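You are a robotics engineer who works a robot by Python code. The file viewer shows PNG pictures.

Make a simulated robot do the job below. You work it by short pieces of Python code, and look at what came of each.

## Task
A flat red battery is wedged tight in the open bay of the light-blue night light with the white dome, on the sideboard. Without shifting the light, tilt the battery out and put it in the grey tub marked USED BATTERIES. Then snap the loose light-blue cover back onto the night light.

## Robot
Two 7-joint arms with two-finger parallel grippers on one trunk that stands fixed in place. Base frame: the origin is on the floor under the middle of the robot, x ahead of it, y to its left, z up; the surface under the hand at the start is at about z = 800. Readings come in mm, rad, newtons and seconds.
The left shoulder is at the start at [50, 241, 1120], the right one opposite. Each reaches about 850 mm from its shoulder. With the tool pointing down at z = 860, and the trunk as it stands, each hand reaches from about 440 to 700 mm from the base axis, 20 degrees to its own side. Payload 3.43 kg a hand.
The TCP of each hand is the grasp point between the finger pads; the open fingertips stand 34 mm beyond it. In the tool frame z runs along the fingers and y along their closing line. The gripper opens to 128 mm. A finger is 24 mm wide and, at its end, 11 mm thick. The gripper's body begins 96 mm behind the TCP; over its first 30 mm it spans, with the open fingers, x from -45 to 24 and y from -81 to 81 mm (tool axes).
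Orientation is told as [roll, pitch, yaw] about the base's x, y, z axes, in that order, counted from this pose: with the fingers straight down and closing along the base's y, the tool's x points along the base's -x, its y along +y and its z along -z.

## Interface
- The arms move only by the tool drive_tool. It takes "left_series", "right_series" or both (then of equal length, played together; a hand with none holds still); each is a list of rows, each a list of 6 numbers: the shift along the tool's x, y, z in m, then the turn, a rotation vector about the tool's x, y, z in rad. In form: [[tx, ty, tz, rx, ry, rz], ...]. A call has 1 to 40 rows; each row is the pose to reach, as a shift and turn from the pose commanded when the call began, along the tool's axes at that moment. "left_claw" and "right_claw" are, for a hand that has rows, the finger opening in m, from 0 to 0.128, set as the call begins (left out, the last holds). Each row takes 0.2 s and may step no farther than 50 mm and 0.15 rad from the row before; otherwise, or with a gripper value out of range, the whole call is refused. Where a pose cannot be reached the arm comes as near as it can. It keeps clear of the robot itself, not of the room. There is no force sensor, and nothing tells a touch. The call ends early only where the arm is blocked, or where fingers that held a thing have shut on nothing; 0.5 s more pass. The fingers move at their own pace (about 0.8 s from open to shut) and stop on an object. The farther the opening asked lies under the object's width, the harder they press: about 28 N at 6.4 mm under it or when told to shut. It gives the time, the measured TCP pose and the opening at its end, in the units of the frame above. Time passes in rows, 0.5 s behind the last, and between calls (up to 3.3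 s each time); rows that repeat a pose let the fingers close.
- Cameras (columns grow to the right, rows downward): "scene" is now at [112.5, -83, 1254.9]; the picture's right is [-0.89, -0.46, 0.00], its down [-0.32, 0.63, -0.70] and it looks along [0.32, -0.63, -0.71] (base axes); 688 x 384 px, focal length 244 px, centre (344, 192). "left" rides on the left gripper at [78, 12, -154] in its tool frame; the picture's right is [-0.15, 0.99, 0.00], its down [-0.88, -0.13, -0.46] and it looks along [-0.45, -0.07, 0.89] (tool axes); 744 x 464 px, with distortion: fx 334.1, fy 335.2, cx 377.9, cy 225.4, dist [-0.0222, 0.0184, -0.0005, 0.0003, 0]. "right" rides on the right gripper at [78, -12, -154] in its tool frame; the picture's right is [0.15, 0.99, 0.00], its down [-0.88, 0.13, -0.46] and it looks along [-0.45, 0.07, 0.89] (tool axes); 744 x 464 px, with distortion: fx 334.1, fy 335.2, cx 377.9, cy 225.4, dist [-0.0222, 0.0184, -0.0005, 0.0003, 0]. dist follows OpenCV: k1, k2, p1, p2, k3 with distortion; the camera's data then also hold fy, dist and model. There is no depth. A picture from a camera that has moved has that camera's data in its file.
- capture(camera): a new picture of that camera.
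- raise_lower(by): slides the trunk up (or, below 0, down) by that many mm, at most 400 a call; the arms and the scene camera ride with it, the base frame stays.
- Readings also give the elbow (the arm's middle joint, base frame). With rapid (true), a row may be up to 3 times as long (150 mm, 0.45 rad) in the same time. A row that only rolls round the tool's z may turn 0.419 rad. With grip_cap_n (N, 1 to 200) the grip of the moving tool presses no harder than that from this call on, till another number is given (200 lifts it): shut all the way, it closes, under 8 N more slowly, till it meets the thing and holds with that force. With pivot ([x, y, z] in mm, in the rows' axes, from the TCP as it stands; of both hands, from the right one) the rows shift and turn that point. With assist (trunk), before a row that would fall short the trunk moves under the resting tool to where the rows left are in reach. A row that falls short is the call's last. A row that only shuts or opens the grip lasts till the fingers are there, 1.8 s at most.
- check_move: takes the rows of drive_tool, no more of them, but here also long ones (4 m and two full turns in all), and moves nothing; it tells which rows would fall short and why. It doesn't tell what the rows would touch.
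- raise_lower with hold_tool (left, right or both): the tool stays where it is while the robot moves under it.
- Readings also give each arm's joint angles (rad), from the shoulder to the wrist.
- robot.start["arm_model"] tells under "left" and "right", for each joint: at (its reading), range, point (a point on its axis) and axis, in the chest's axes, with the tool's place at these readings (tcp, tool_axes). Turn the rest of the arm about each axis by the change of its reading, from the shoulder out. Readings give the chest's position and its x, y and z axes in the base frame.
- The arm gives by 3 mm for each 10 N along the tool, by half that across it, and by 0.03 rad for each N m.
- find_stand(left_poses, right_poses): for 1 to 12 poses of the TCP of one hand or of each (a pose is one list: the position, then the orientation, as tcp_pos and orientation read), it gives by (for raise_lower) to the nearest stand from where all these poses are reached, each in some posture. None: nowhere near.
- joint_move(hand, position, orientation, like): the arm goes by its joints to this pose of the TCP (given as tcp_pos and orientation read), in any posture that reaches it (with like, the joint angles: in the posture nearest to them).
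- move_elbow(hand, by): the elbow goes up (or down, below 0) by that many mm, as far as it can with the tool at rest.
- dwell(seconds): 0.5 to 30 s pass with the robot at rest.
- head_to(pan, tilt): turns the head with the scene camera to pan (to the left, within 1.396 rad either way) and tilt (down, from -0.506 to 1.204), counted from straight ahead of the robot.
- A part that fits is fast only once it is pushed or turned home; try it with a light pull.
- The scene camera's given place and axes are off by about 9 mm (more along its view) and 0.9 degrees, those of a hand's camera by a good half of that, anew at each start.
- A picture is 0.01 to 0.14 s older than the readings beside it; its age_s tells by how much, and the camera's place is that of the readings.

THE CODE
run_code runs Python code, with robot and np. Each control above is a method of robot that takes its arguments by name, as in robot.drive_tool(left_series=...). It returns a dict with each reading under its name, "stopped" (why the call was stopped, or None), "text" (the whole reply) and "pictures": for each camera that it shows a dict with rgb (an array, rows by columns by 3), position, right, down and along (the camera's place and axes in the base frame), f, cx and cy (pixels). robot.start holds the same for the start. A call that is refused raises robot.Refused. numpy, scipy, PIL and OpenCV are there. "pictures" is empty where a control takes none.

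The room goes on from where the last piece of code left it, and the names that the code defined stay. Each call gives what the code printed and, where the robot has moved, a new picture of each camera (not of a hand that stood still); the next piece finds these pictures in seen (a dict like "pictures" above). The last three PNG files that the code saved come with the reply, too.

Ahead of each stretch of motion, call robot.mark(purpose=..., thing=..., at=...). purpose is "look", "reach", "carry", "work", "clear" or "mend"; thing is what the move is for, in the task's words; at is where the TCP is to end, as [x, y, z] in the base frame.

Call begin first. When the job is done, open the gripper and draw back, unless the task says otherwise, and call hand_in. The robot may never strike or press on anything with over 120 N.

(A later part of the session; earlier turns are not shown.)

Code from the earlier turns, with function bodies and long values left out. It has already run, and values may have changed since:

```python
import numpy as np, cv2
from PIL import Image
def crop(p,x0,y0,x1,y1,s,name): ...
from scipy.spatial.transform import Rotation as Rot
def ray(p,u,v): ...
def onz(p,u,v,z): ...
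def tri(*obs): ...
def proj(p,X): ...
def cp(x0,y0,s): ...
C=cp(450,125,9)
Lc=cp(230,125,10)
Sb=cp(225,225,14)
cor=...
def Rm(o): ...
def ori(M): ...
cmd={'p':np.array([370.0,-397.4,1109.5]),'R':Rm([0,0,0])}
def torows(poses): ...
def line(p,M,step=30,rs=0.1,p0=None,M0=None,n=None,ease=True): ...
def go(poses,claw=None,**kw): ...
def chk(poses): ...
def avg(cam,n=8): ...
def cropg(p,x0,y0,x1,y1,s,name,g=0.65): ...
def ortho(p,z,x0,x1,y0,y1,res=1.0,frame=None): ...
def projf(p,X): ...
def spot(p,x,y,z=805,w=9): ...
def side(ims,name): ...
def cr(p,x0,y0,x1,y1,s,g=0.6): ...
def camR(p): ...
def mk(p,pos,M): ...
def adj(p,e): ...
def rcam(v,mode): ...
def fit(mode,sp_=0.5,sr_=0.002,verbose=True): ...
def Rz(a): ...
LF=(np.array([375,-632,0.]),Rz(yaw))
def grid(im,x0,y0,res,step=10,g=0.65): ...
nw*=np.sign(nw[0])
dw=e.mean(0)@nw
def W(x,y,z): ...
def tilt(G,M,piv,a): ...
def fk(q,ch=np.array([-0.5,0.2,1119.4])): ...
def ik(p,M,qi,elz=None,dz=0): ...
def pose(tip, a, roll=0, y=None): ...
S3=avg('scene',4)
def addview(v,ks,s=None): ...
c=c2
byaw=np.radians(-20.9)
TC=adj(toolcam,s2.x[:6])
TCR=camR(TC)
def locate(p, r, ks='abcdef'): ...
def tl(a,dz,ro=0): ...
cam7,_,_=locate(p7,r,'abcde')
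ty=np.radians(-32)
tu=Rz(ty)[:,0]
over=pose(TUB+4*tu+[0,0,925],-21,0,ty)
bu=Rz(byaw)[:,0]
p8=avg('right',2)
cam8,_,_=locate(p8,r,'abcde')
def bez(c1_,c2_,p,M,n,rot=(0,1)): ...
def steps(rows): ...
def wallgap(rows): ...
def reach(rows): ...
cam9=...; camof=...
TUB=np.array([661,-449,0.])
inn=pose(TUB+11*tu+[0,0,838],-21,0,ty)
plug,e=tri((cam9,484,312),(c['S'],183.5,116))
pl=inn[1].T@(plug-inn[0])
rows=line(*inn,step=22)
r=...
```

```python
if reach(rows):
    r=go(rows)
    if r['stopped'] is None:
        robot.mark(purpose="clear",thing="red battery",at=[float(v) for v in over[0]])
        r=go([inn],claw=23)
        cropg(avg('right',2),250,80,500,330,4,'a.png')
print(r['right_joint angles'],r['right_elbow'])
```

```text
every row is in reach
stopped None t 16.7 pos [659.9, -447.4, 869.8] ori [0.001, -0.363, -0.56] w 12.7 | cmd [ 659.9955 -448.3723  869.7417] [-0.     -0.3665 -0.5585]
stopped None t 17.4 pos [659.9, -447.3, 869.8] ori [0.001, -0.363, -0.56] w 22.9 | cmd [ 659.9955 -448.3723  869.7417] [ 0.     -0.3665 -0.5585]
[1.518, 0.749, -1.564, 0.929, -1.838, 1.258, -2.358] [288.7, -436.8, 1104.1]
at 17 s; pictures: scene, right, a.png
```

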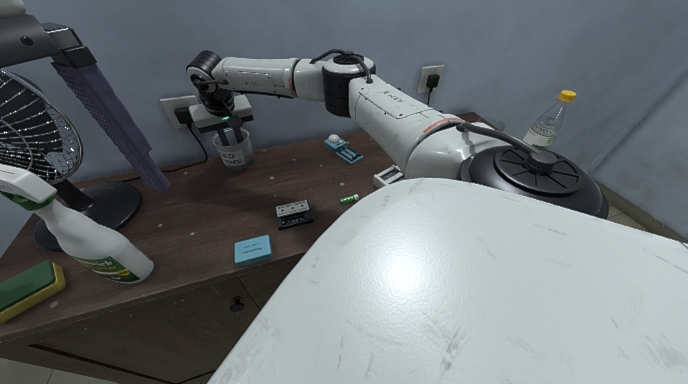

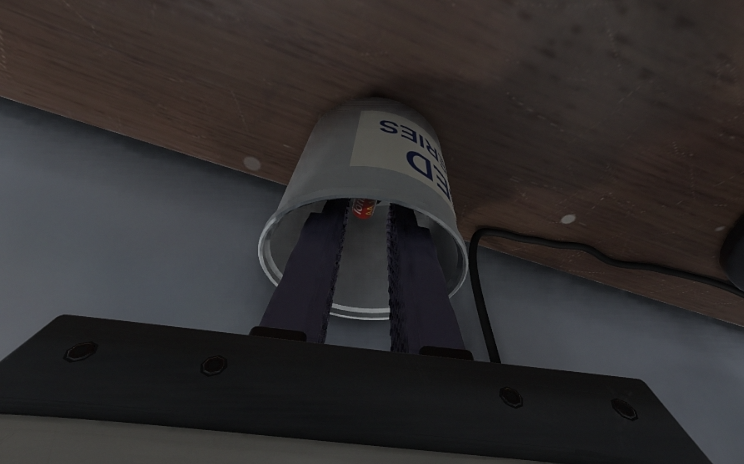

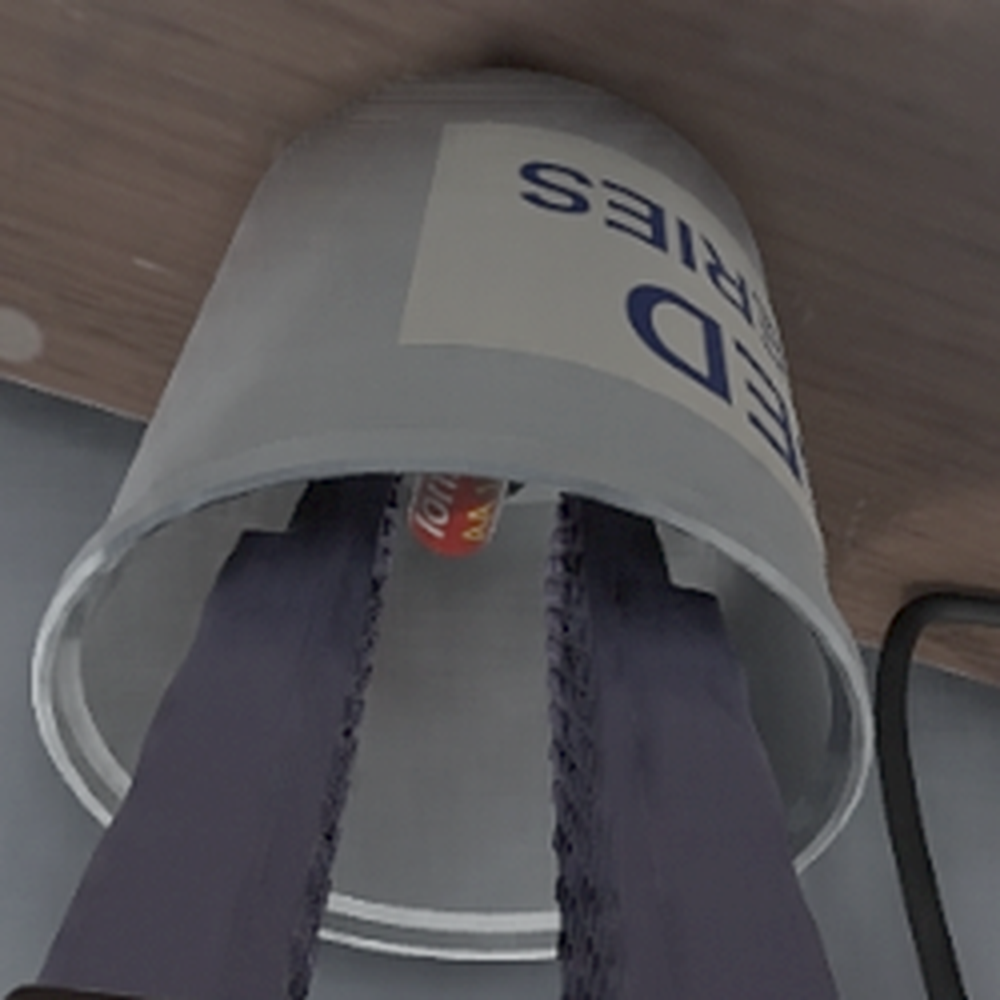

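```python
CC=np.array([tri((c['R0'],*C(*a)),(c['L'],*Lc(*l)),(c['S'],*Sb(*s)))[0] for a,l,s in cor]);print(CC,CC.mean(0))
d=CC[3]-CC[0]+CC[2]-CC[1];cyaw=np.arctan2(d[1],d[0]);print(np.degrees(cyaw),np.linalg.norm(d)/2,np.linalg.norm(CC[1]-CC[0]+CC[2]-CC[3])/2)
CF=(np.array([*CC.mean(0)[:2],0]),Rz(cyaw))
side([grid(ortho(c[v],819,-50,50,-40,40,.15,CF),-50,-40,.15,g=.6) for v in ('R0','L','S')],'o.png')
qn=np.array(r['right_joint angles'])
for a in (-6,-12,-18):
    for elz in (1100,1180):
        q,er=ik(*pose(CF[0]+[0,0,809],a,0,cyaw),qn,elz);print(a,q.round(2),round(er,1),fk(q)[2].round())
        q,er=ik(*pose(W(3,3,815),a,0,np.radians(-20.1)),qn,elz);print('   ',q.round(2),round(er,1),fk(q)[2].round())
_=robot.capture(camera='scene')
```

```text
[[ 400.3035 -271.1836  820.506 ]
 [ 366.0557 -237.371   820.2392]
 [ 415.962  -186.6101  820.2152]
 [ 451.0827 -220.8828  819.9618]] [ 408.351  -229.0119  820.2306]
45.10685510389037 71.32911282290273 48.599406890456514
-6 [ 1.46  1.04 -1.59  2.09 -1.7   1.4  -2.88] 0.0 [ 222. -499. 1100.]
    [ 2.69  1.64 -2.73  1.43 -1.64  1.42 -2.96] 0.0 [  60. -551. 1100.]
-6 [ 1.95  0.96 -2.17  2.09 -1.55  1.12 -2.86] 0.0 [ 232. -485. 1180.]
    [-0.15  1.79 -0.24  1.43 -1.3   1.12 -2.99] 0.0 [  78. -544. 1180.]
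-12 [ 1.44  1.14 -1.59  2.16 -1.74  1.29 -2.89] 0.0 [ 197. -514. 1100.]
    [ 2.03  1.7  -2.09  1.55 -1.67  1.3  -2.92] 0.0 [  32. -551. 1100.]
-12 [ 2.01  1.04 -2.25  2.16 -1.61  1.   -2.86] 0.0 [ 209. -500. 1180.]
    [ 0.25  1.8  -0.63  1.55 -1.37  1.01 -2.94] 0.0 [  51. -546. 1180.]
-18 [ 1.41  1.23 -1.59  2.22 -1.78  1.16 -2.92] 0.0 [ 170. -527. 1100.]
    [ 1.84  1.78 -1.93  1.66 -1.71  1.18 -2.89] 0.0 [   6. -548. 1100.]
-18 [ 2.08  1.12 -2.36  2.22 -1.68  0.88 -2.87] 0.0 [ 186. -513. 1180.]
    [ 0.55  1.83 -0.94  1.66 -1.45  0.88 -2.88] 0.0 [  26. -545. 1180.]
at 17 s; pictures: o.png
```

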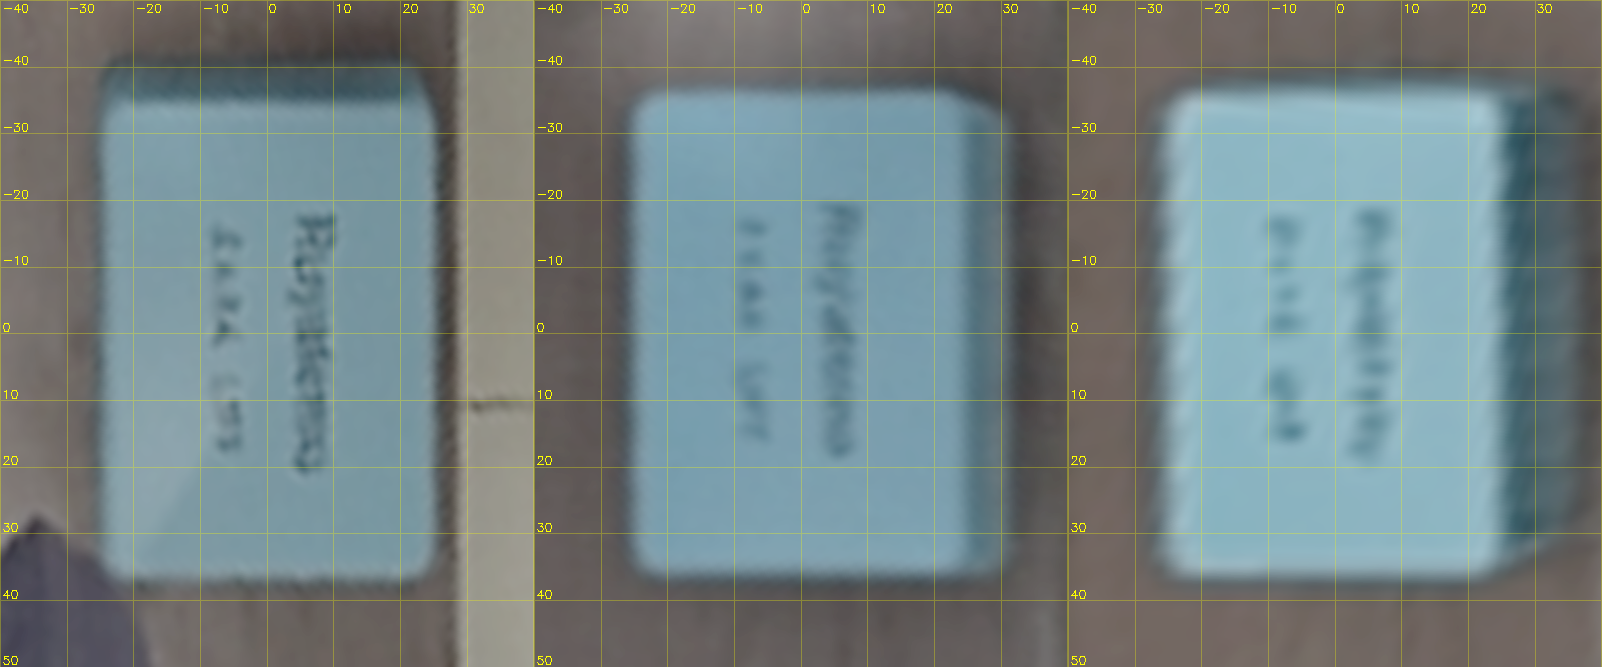

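```python
out=pose(TUB+2*tu+[0,0,915],-21,0,ty)
robot.mark(purpose="clear",thing="red battery",at=[float(v) for v in out[0]])
r=go(line(*out,step=30))
cropg(avg('right',2),280,50,480,250,4,'a.png')
LEAN=-12
pre=pose(CF[0]+CF[1]@[-7,0,0]+[0,0,848],LEAN,0,cyaw)
rows=bez(cmd['p']+[-50,40,20],pre[0]+[20,-40,55],*pre,18,rot=(0.08,1))
print(steps(rows),wallgap(rows))
if wallgap(rows)>15 and reach(rows):
    robot.mark(purpose="reach",thing="light-blue cover",at=[float(v) for v in pose(CF[0]+[0,0,809],LEAN,0,cyaw)[0]])
    r=go(rows,claw=72)
    p10=avg('right',3);r10=r;cam10=camof(p10,r);print(r['right_joint angles'],r['right_elbow'])
    side([grid(ortho(v,819,-50,50,-40,40,.125,CF),-50,-40,.125,g=.6) for v in (cam10,c['R0'])],'o.png')
```

```text
stopped None t 18.6 pos [652.2, -442.8, 946.5] ori [0.001, -0.363, -0.56] w 22.9 | cmd [ 652.363  -443.603   946.7417] [ 0.     -0.3665 -0.5585]
(np.float64(34.545135494939565), 0.12236279075163486) 36.34087144542252
every row is in reach
stopped None t 22.7 pos [397.3, -238.8, 880.9] ori [-0.003, -0.212, 0.793] w 72.5 | cmd [ 398.4212 -238.9787  881.257 ] [ 0.     -0.2094  0.7873]
[1.522, 1.173, -1.539, 2.194, -1.648, 1.367, -2.904] [189.7, -521.1, 1115.4]
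at 23 s; pictures: scene, right, a.png, o.png
```

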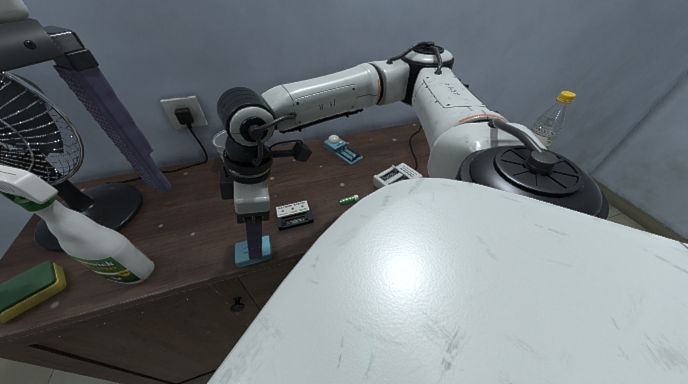

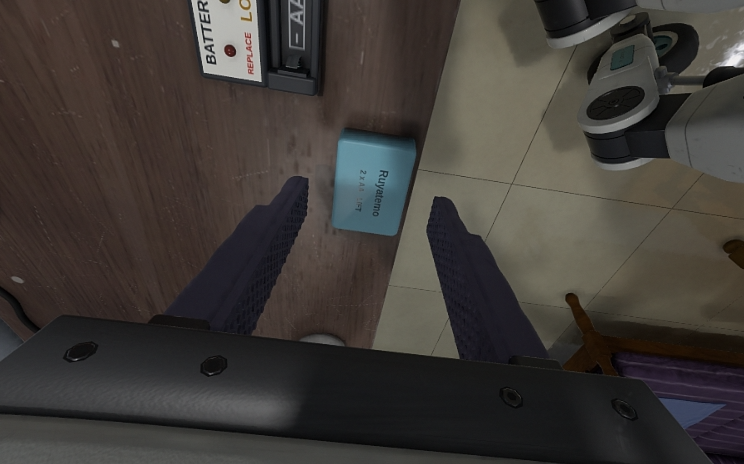

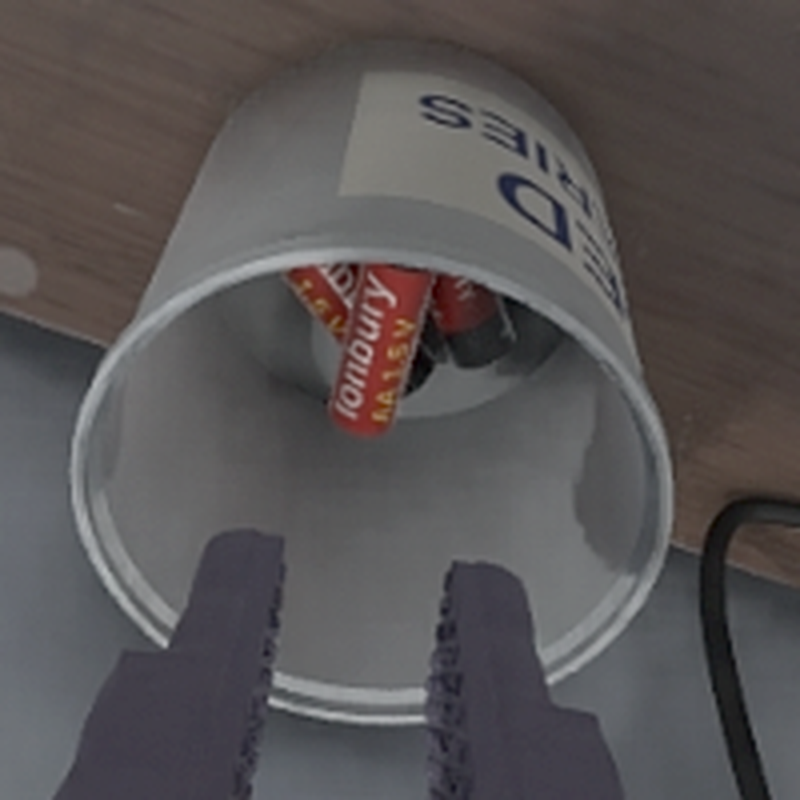

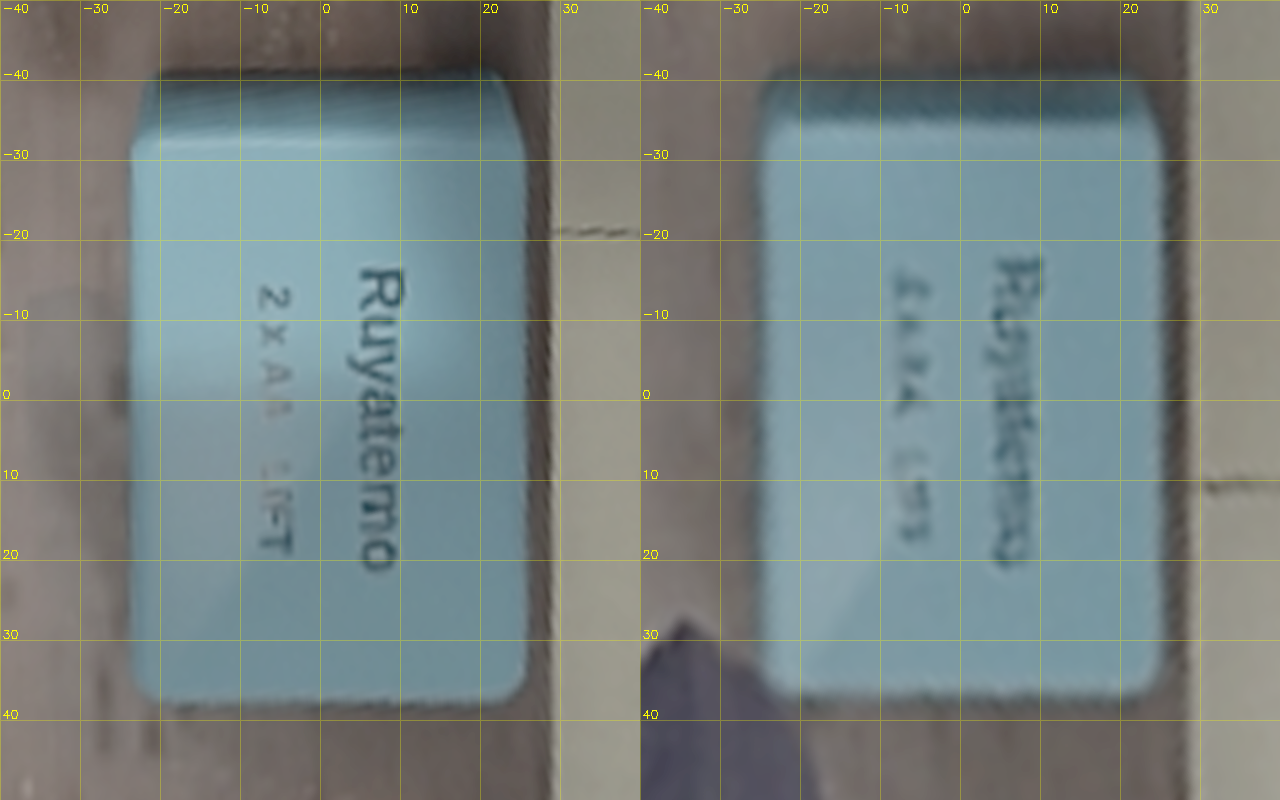

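```python
gc=pose(CF[0]+CF[1]@[2.5,0,0]+[0,0,808],LEAN,0,cyaw-0.003)
r=go(line(*gc,n=6))
p11=avg('right',2);r11=r;cam11=camof(p11,r)
r=go([gc],claw=0)
p12=avg('right',3);r12=r;cam12=camof(p12,r)
side([grid(ortho(v,819,-50,50,-40,40,.125,CF),-50,-40,.125,g=.6) for v in (cam11,cam12)],'o.png')
L12=avg('left',3);S12=avg('scene',3)
side([cr(L12,230,120,315,205,9),cr(S12,225,215,290,280,12)],'b.png')
```

```text
stopped None t 24.2 pos [404.6, -231.2, 841.1] ori [-0.003, -0.212, 0.791] w 72.5 | cmd [ 405.1112 -232.2337  841.257 ] [ 0.     -0.2094  0.7843]
stopped None t 25.4 pos [404.5, -231.1, 841.1] ori [-0.003, -0.212, 0.791] w 49.2 | cmd [ 405.1112 -232.2337  841.257 ] [ 0.     -0.2094  0.7843]
at 25 s; pictures: scene, right, o.png, b.png
```

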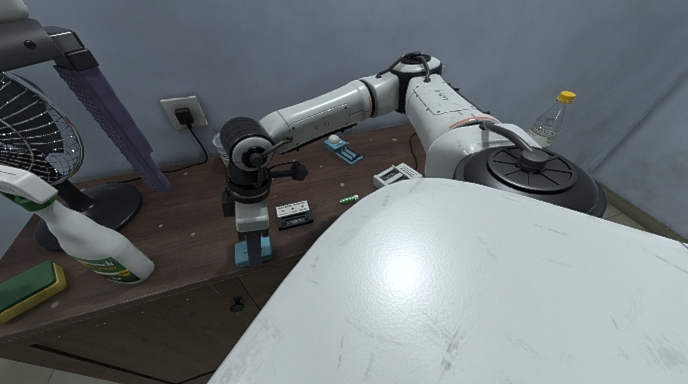

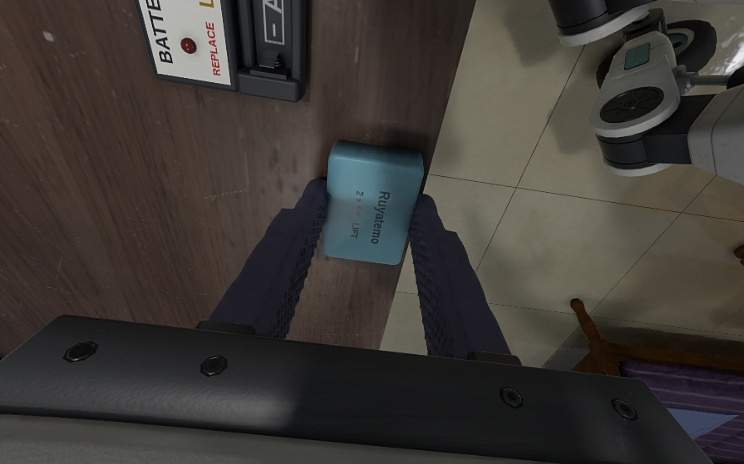

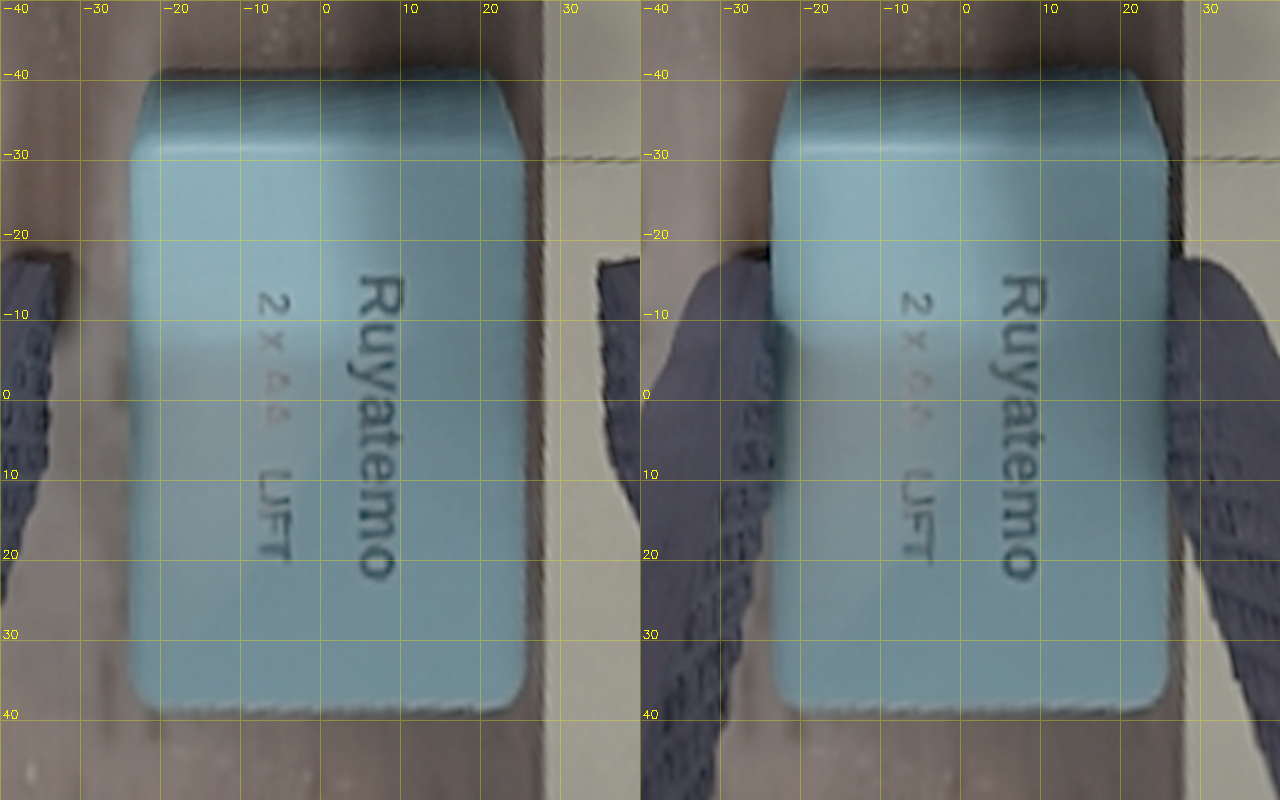

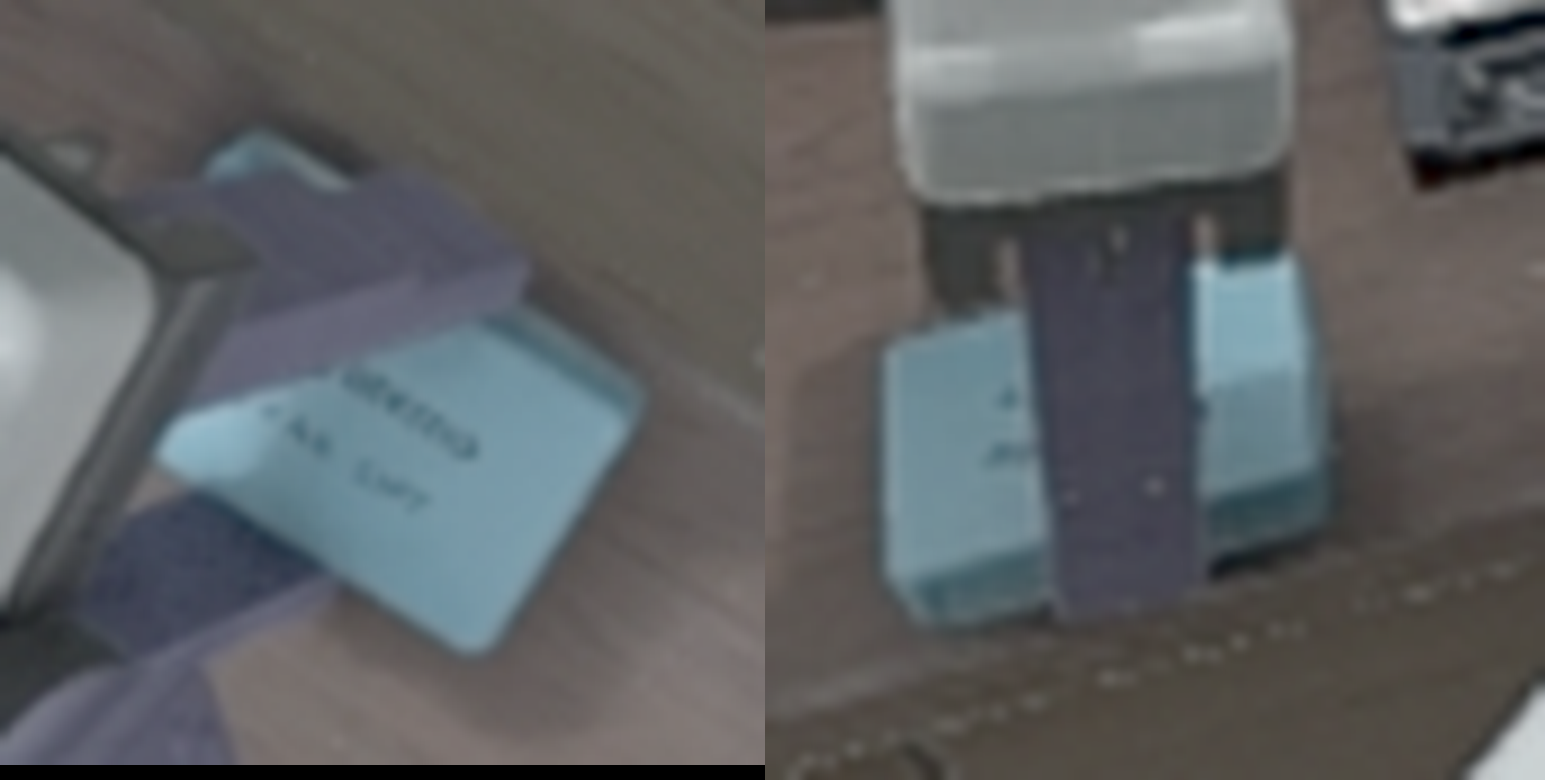

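```python
lyaw=np.radians(-20.0);BF=(W(1.7,3.15,0),Rz(lyaw))
def B_(x,y,z): return BF[0]+BF[1]@np.array([x,y,z])
pre=pose(B_(-2,0,842),LEAN,0,lyaw)
rows=bez(cmd['p']+[0,0,95],pre[0]+[-15,45,65],*pre,19,rot=(0.1,.95))
print(steps(rows),wallgap(rows));print(np.array([p for p,M in rows]).round())
if wallgap(rows)>15 and steps(rows)[0]<50 and reach(rows):
    robot.mark(purpose="carry",thing="light-blue cover",at=[float(v) for v in pose(B_(0.6,0,813.5),LEAN,0,lyaw)[0]])
    r=go(rows)
    p13=avg('right',4);r13=r;cam13,t13,M13=locate(p13,r,'abce');print(r['right_joint angles'],r['right_elbow'])
    side([grid(ortho(v,812,-50,50,-40,40,.125,BF),-50,-40,.125,g=.5) for v in (cam13,cam8)],'o.png')
    side([cr(p,310,105,445,300,5,.5) for p in (p12,p13)],'b.png')
```

```text
(np.float64(44.277202714997244), 0.10476399656488812) 74.73245504521879
[[ 405. -232.  844.]
 [ 405. -233.  850.]
 [ 404. -237.  859.]
 [ 403. -245.  870.]
 [ 401. -260.  882.]
 [ 398. -282.  894.]
 [ 394. -312.  904.]
 [ 389. -349.  912.]
 [ 384. -391.  917.]
 [ 379. -435.  919.]
 [ 374. -478.  918.]
 [ 371. -518.  915.]
 [ 368. -552.  909.]
 [ 367. -580.  902.]
 [ 367. -600.  895.]
 [ 367. -614.  887.]
 [ 368. -622.  881.]
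 [ 369. -626.  877.]
 [ 369. -627.  875.]]
every row is in reach
stopped None t 29.7 pos [369.9, -626.1, 874.8] ori [0.002, -0.207, -0.348] w 49.2 | cmd [ 369.2736 -626.6629  875.257 ] [ 0.     -0.2094 -0.3491]
fit 3.1 tip in LF [ -0.1814   2.8897 842.624 ] read [ -0.0257   3.8793 841.5259]
[1.522, 1.703, -1.569, 1.571, -1.607, 1.319, -2.922] [29.3, -551.6, 1120.4]
at 30 s; pictures: scene, right, o.png, b.png
```

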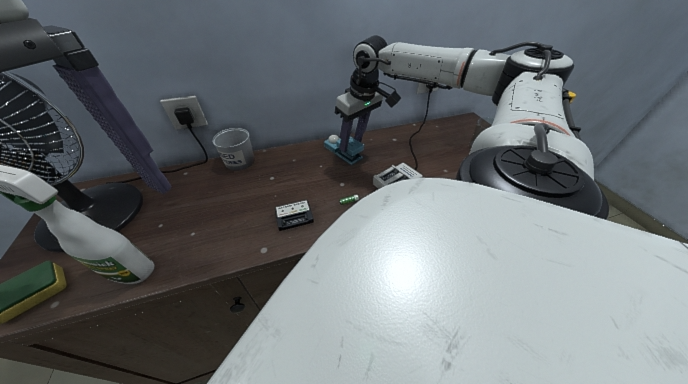

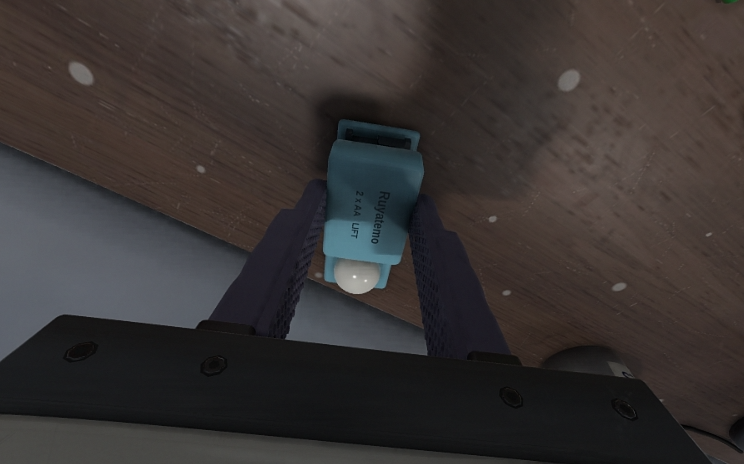

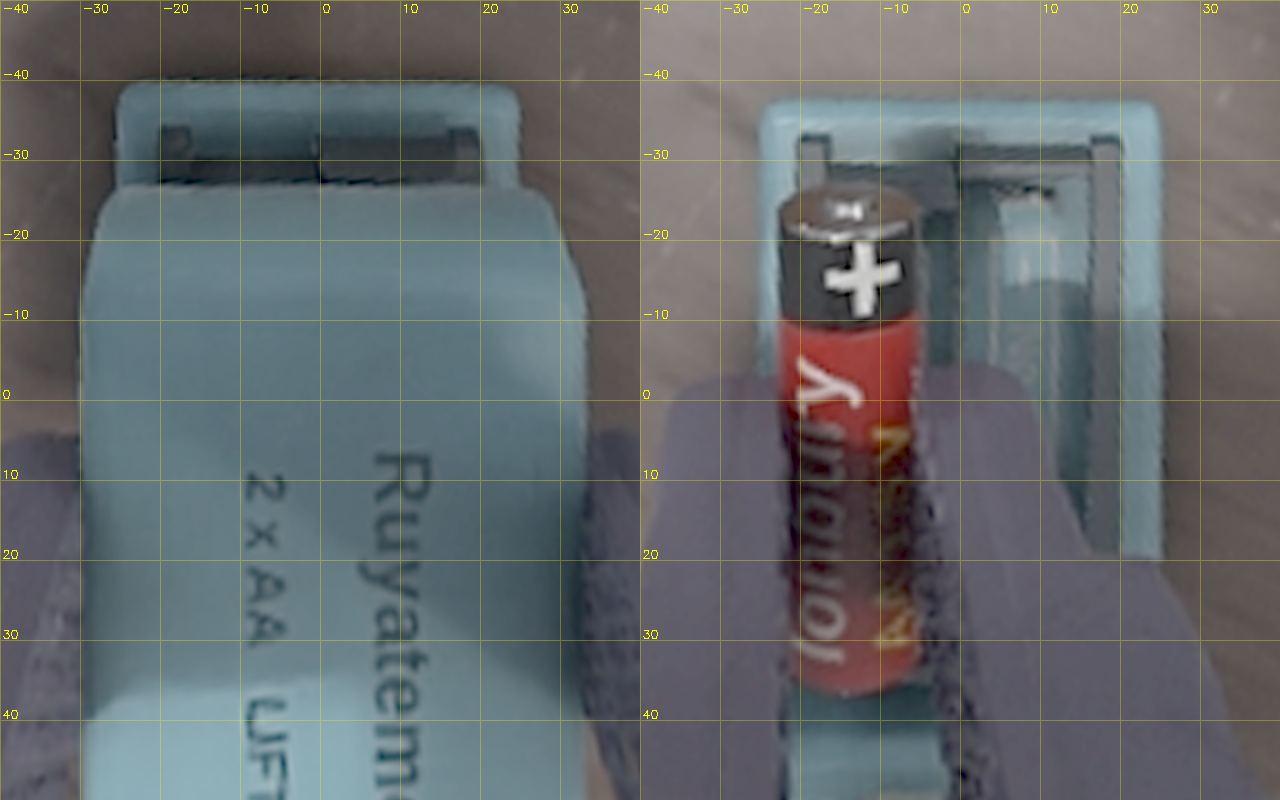

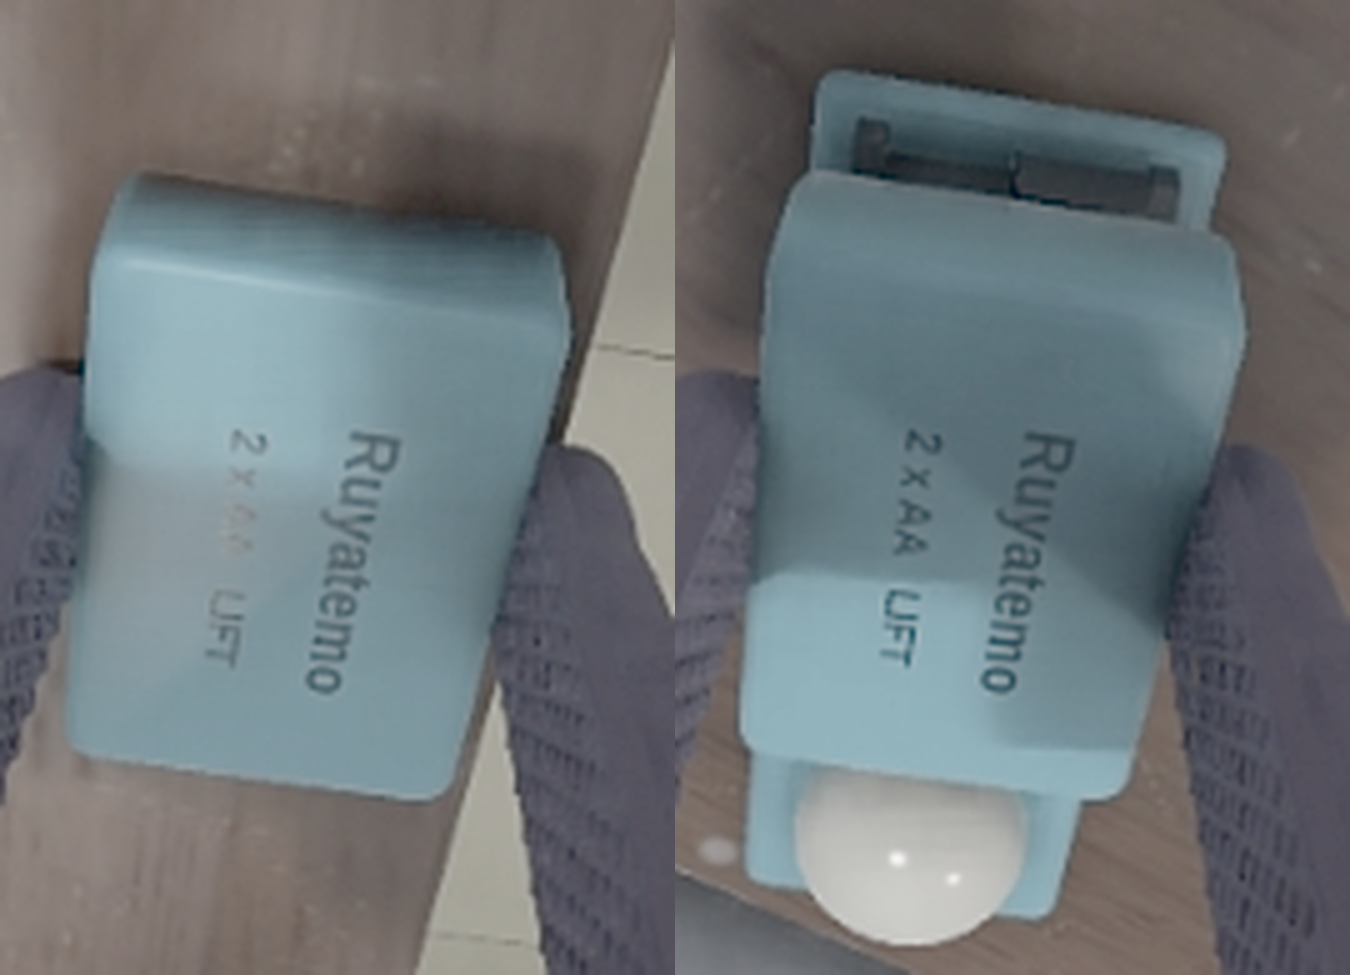

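```python
print(ori(M13))
def cv_(z,x=0.3,y=0.05,yw=None): return pose(B_(x,y,z),LEAN-0.2,0.15,lyaw if yw is None else yw)
r=go([cv_(839,-1.2),cv_(834,-0.2),cv_(829),cv_(825),cv_(821.5),cv_(819)])
def look(r,name='o.png'):
    p=avg('right',3);cam,t,M=locate(p,r,'abce');tip=t+34*M[:,2];print('tip BF',BF[1].T@(tip-BF[0]),'cmd',BF[1].T@(cmd['p']+34*cmd['R'][:,2]-BF[0]))
    side([grid(ortho(cam,807.5,-50,20,-40,40,.1,BF),-50,-40,.1,g=.5),cr(p,310,105,445,300,5,.5)],name)
    s=avg('scene',4);side([cr(S3,315,115,385,175,10),cr(s,315,115,385,175,10)],'b.png')
    return cam,s
cam14,S14=look(r)
```

```text
[ 0.0036 -0.2086 -0.3464]
stopped None t 31.2 pos [371.2, -626.6, 853.1] ori [-0.005, -0.216, -0.345] w 49.2 | cmd [ 371.3727 -627.2811  852.232 ] [-0.0027 -0.2129 -0.3485]
fit 1.8 tip in LF [  2.3471   3.1099 820.8801] read [  1.6771   3.7272 819.8905]
tip BF [  0.6441  -0.0739 820.8801] cmd [  0.3    0.05 819.  ]
at 31 s; pictures: scene, right, o.png, b.png
```

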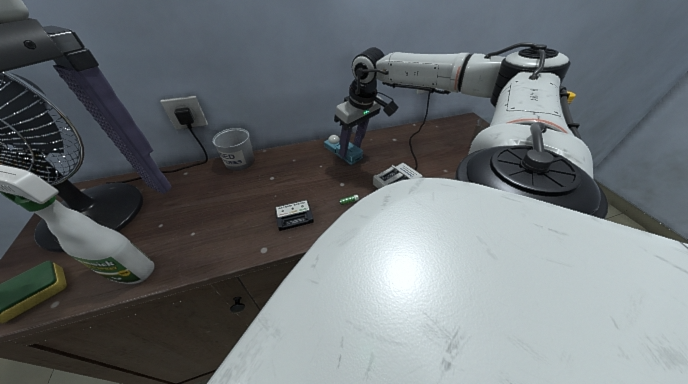

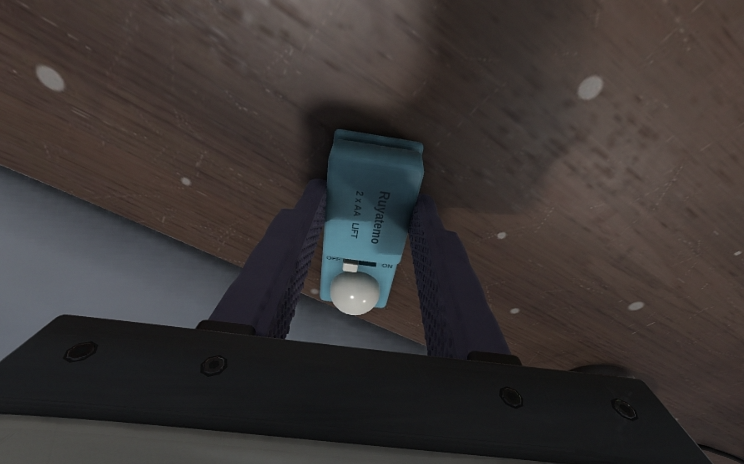

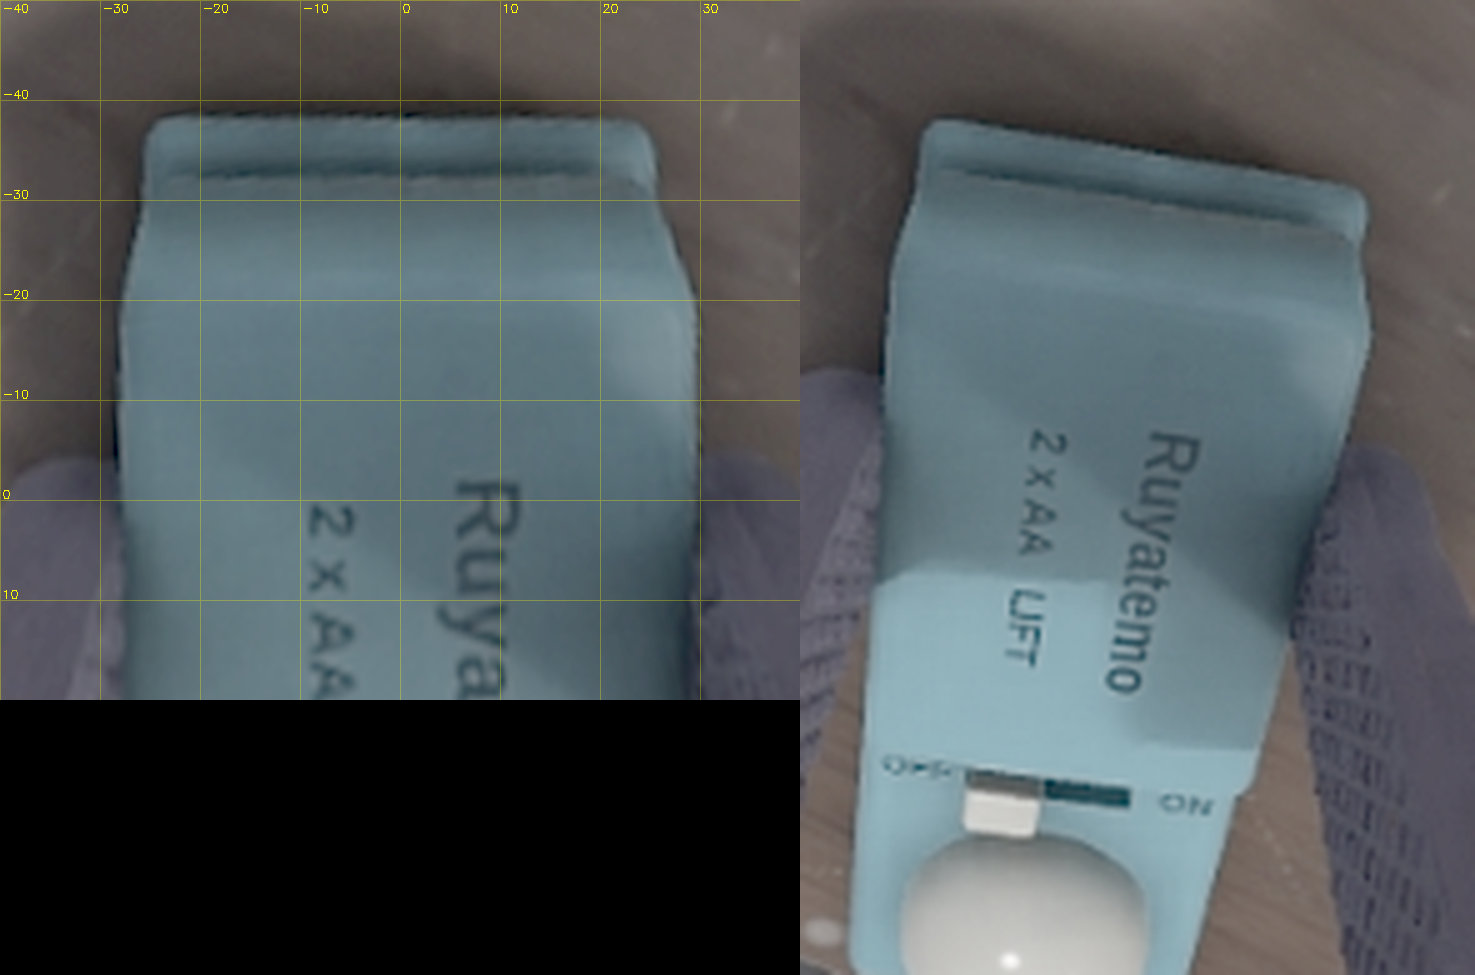

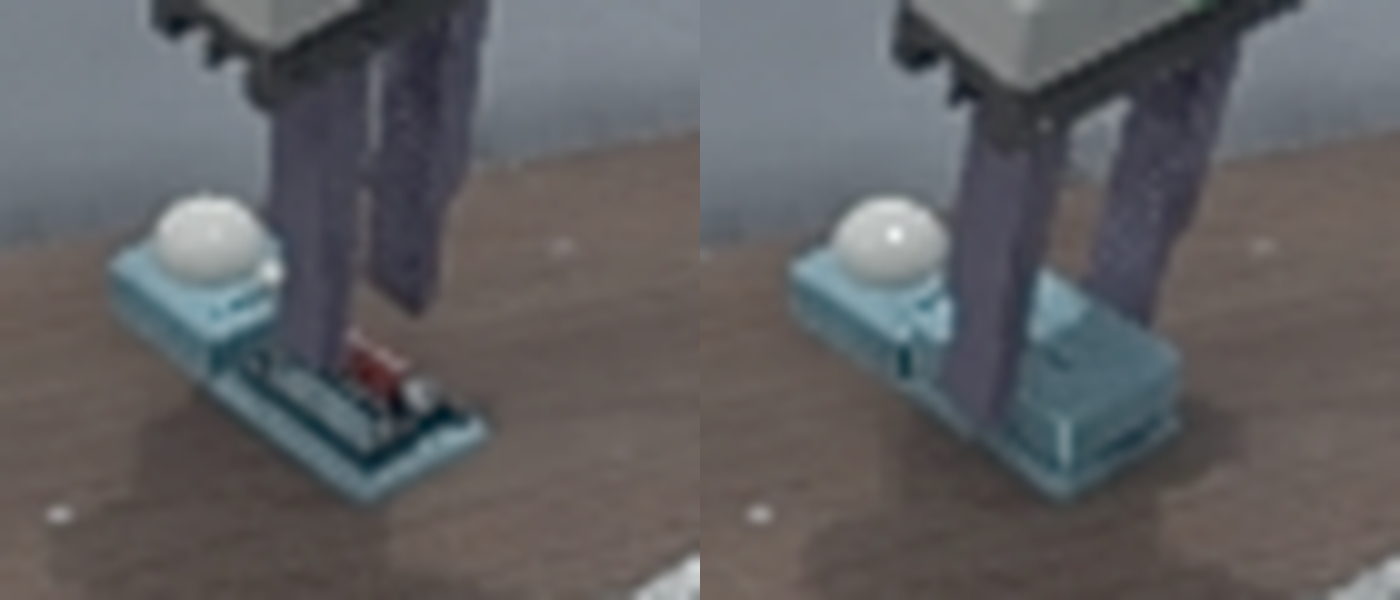

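```python
y2=lyaw-np.radians(0.6)
robot.mark(purpose="work",thing="light-blue cover",at=[float(v) for v in cv_(813)[0]])
r=go([cv_(z,0.1,0,y2) for z in (817,815,813.5,812,810.5,809,807.5,806.5)])
cam15,S15=look(r)
```

```text
stopped None t 32.9 pos [371.3, -626.5, 847.0] ori [-0.006, -0.215, -0.353] w 49.2 | cmd [ 371.1946 -627.1894  839.732 ] [-0.0027 -0.2129 -0.359 ]
fit 2.1 tip in LF [  1.6318   2.8678 815.123 ] read [  1.7002   3.7644 813.7834]
tip BF [ -0.0829  -0.2783 815.123 ] cmd [  0.1   0.  806.5]
at 33 s; pictures: scene, right, o.png, b.png
```

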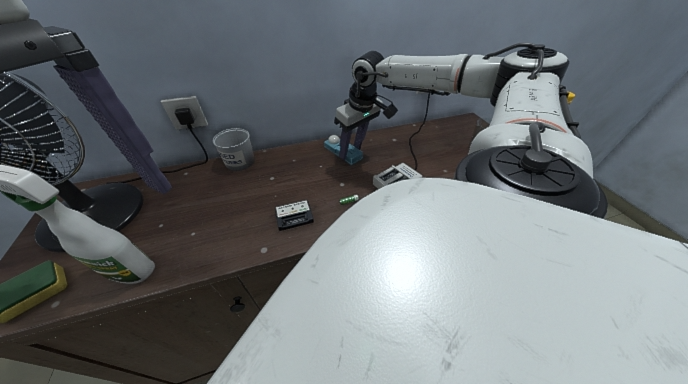

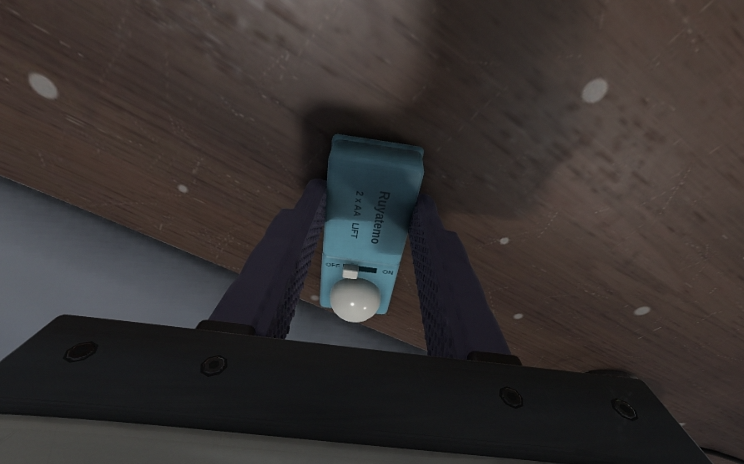

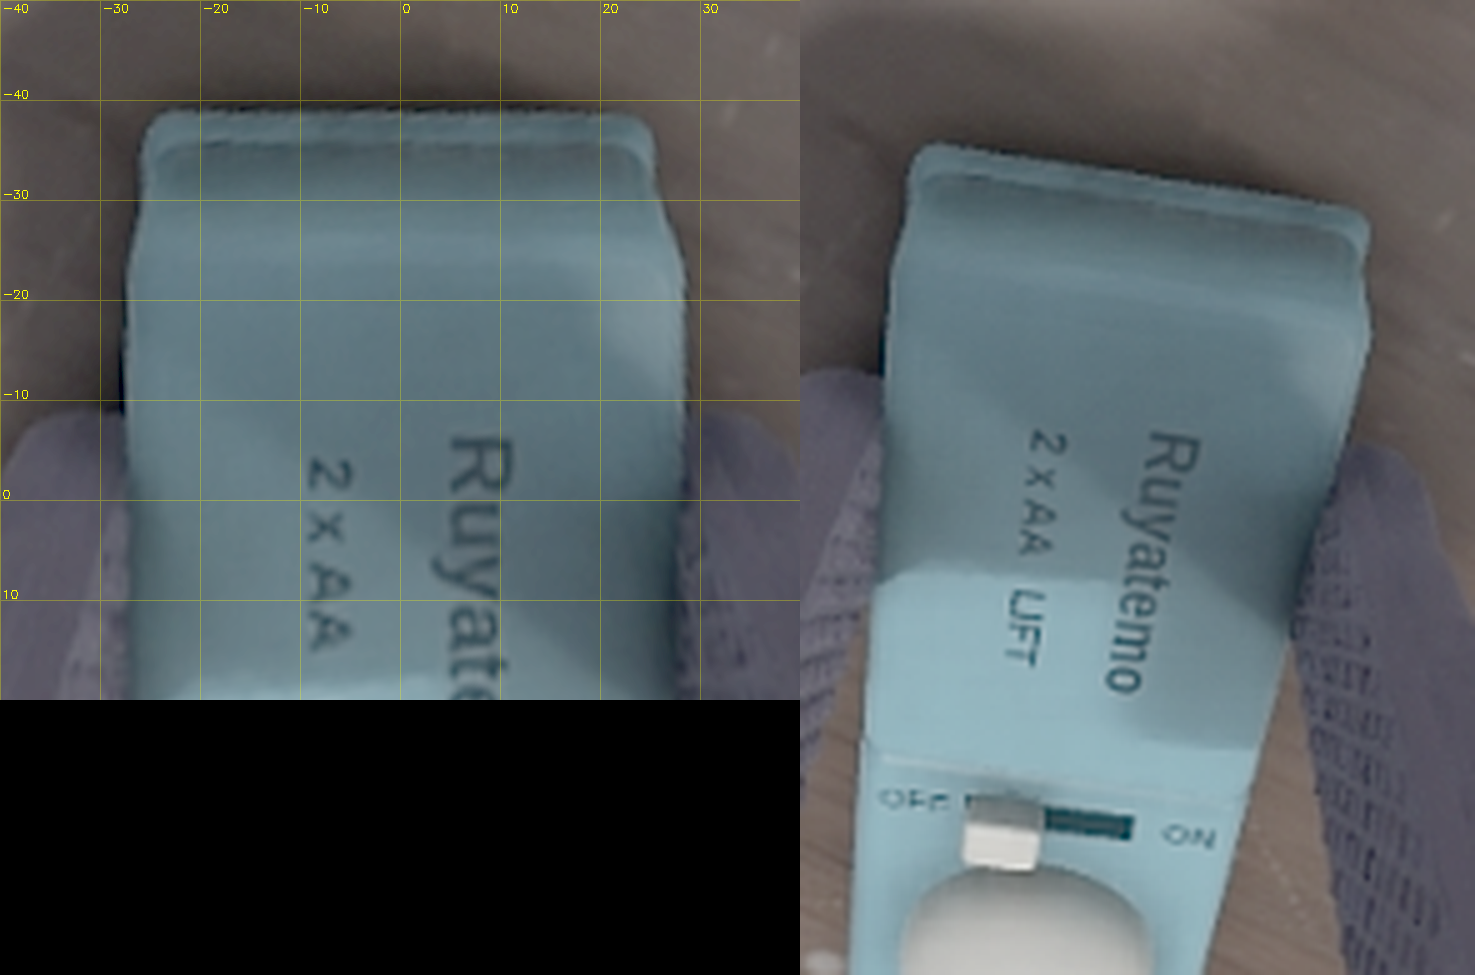

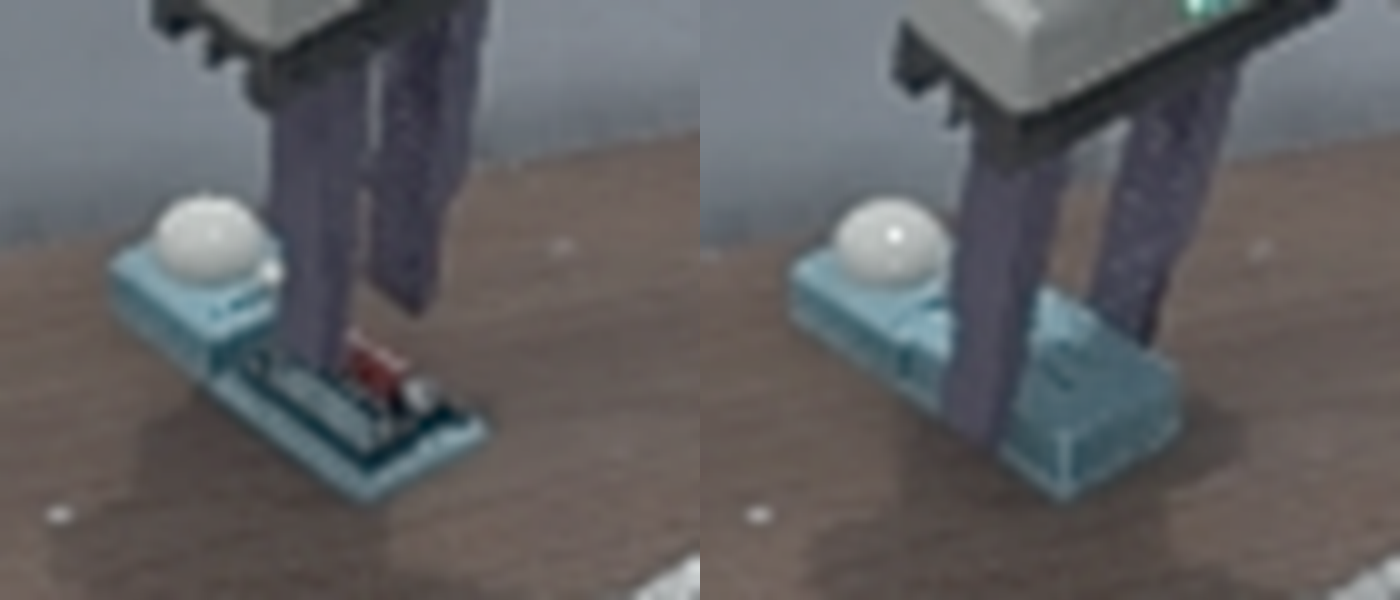

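```python
r=go([cv_(z,0.1,0,y2) for z in (805,803.5)])
cam16,S16=look(r,'o1.png')
r=go([cv_(z,0.1,0,y2) for z in (807,811,813.5,815.3,816.8)])
cam17,S17=look(r)
side([cr(p,315,120,435,330,5,.5) for p in (cam15,cam16,cam17)],'c.png')
def shift(a,b,x0,y0,x1,y1):
    f=lambda p:cv2.cvtColor(p['rgb'][y0:y1,x0:x1],cv2.COLOR_RGB2GRAY).astype(np.float32)
    return cv2.findTransformECC(f(a),f(b),np.eye(2,3,dtype=np.float32),cv2.MOTION_TRANSLATION,(3,100,1e-6),None,3)[1][:,2]
for b in (cam16,cam17): print('switch',shift(cam15,b,335,262,385,282),'cover text',shift(cam15,b,348,186,394,248))
```

```text
stopped None t 33.4 pos [371.3, -626.5, 846.9] ori [-0.006, -0.217, -0.357] w 49.2 | cmd [ 371.1946 -627.1894  836.732 ] [-0.0027 -0.2129 -0.359 ]
fit 3.5 tip in LF [  1.7359   2.9099 815.0534] read [  1.767    3.7384 813.698 ]
tip BF [  0.0233  -0.2417 815.0534] cmd [  0.1   0.  803.5]
stopped None t 34.7 pos [371.1, -627.2, 849.4] ori [-0.003, -0.209, -0.355] w 49.2 | cmd [ 371.1946 -627.1894  850.032 ] [-0.0027 -0.2129 -0.359 ]
fit 0.8 tip in LF [  1.2091   2.6401 816.8746] read [  1.586    3.1201 816.14  ]
tip BF [ -0.517   -0.4835 816.8746] cmd [  0.1   0.  816.8]
switch [-0.0172 -0.1036] cover text [ 0.0049 -0.0088]
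switch [ 0.0163 -0.1227] cover text [0.0017 0.1101]
at 35 s; pictures: scene, o.png, b.png, c.png
```

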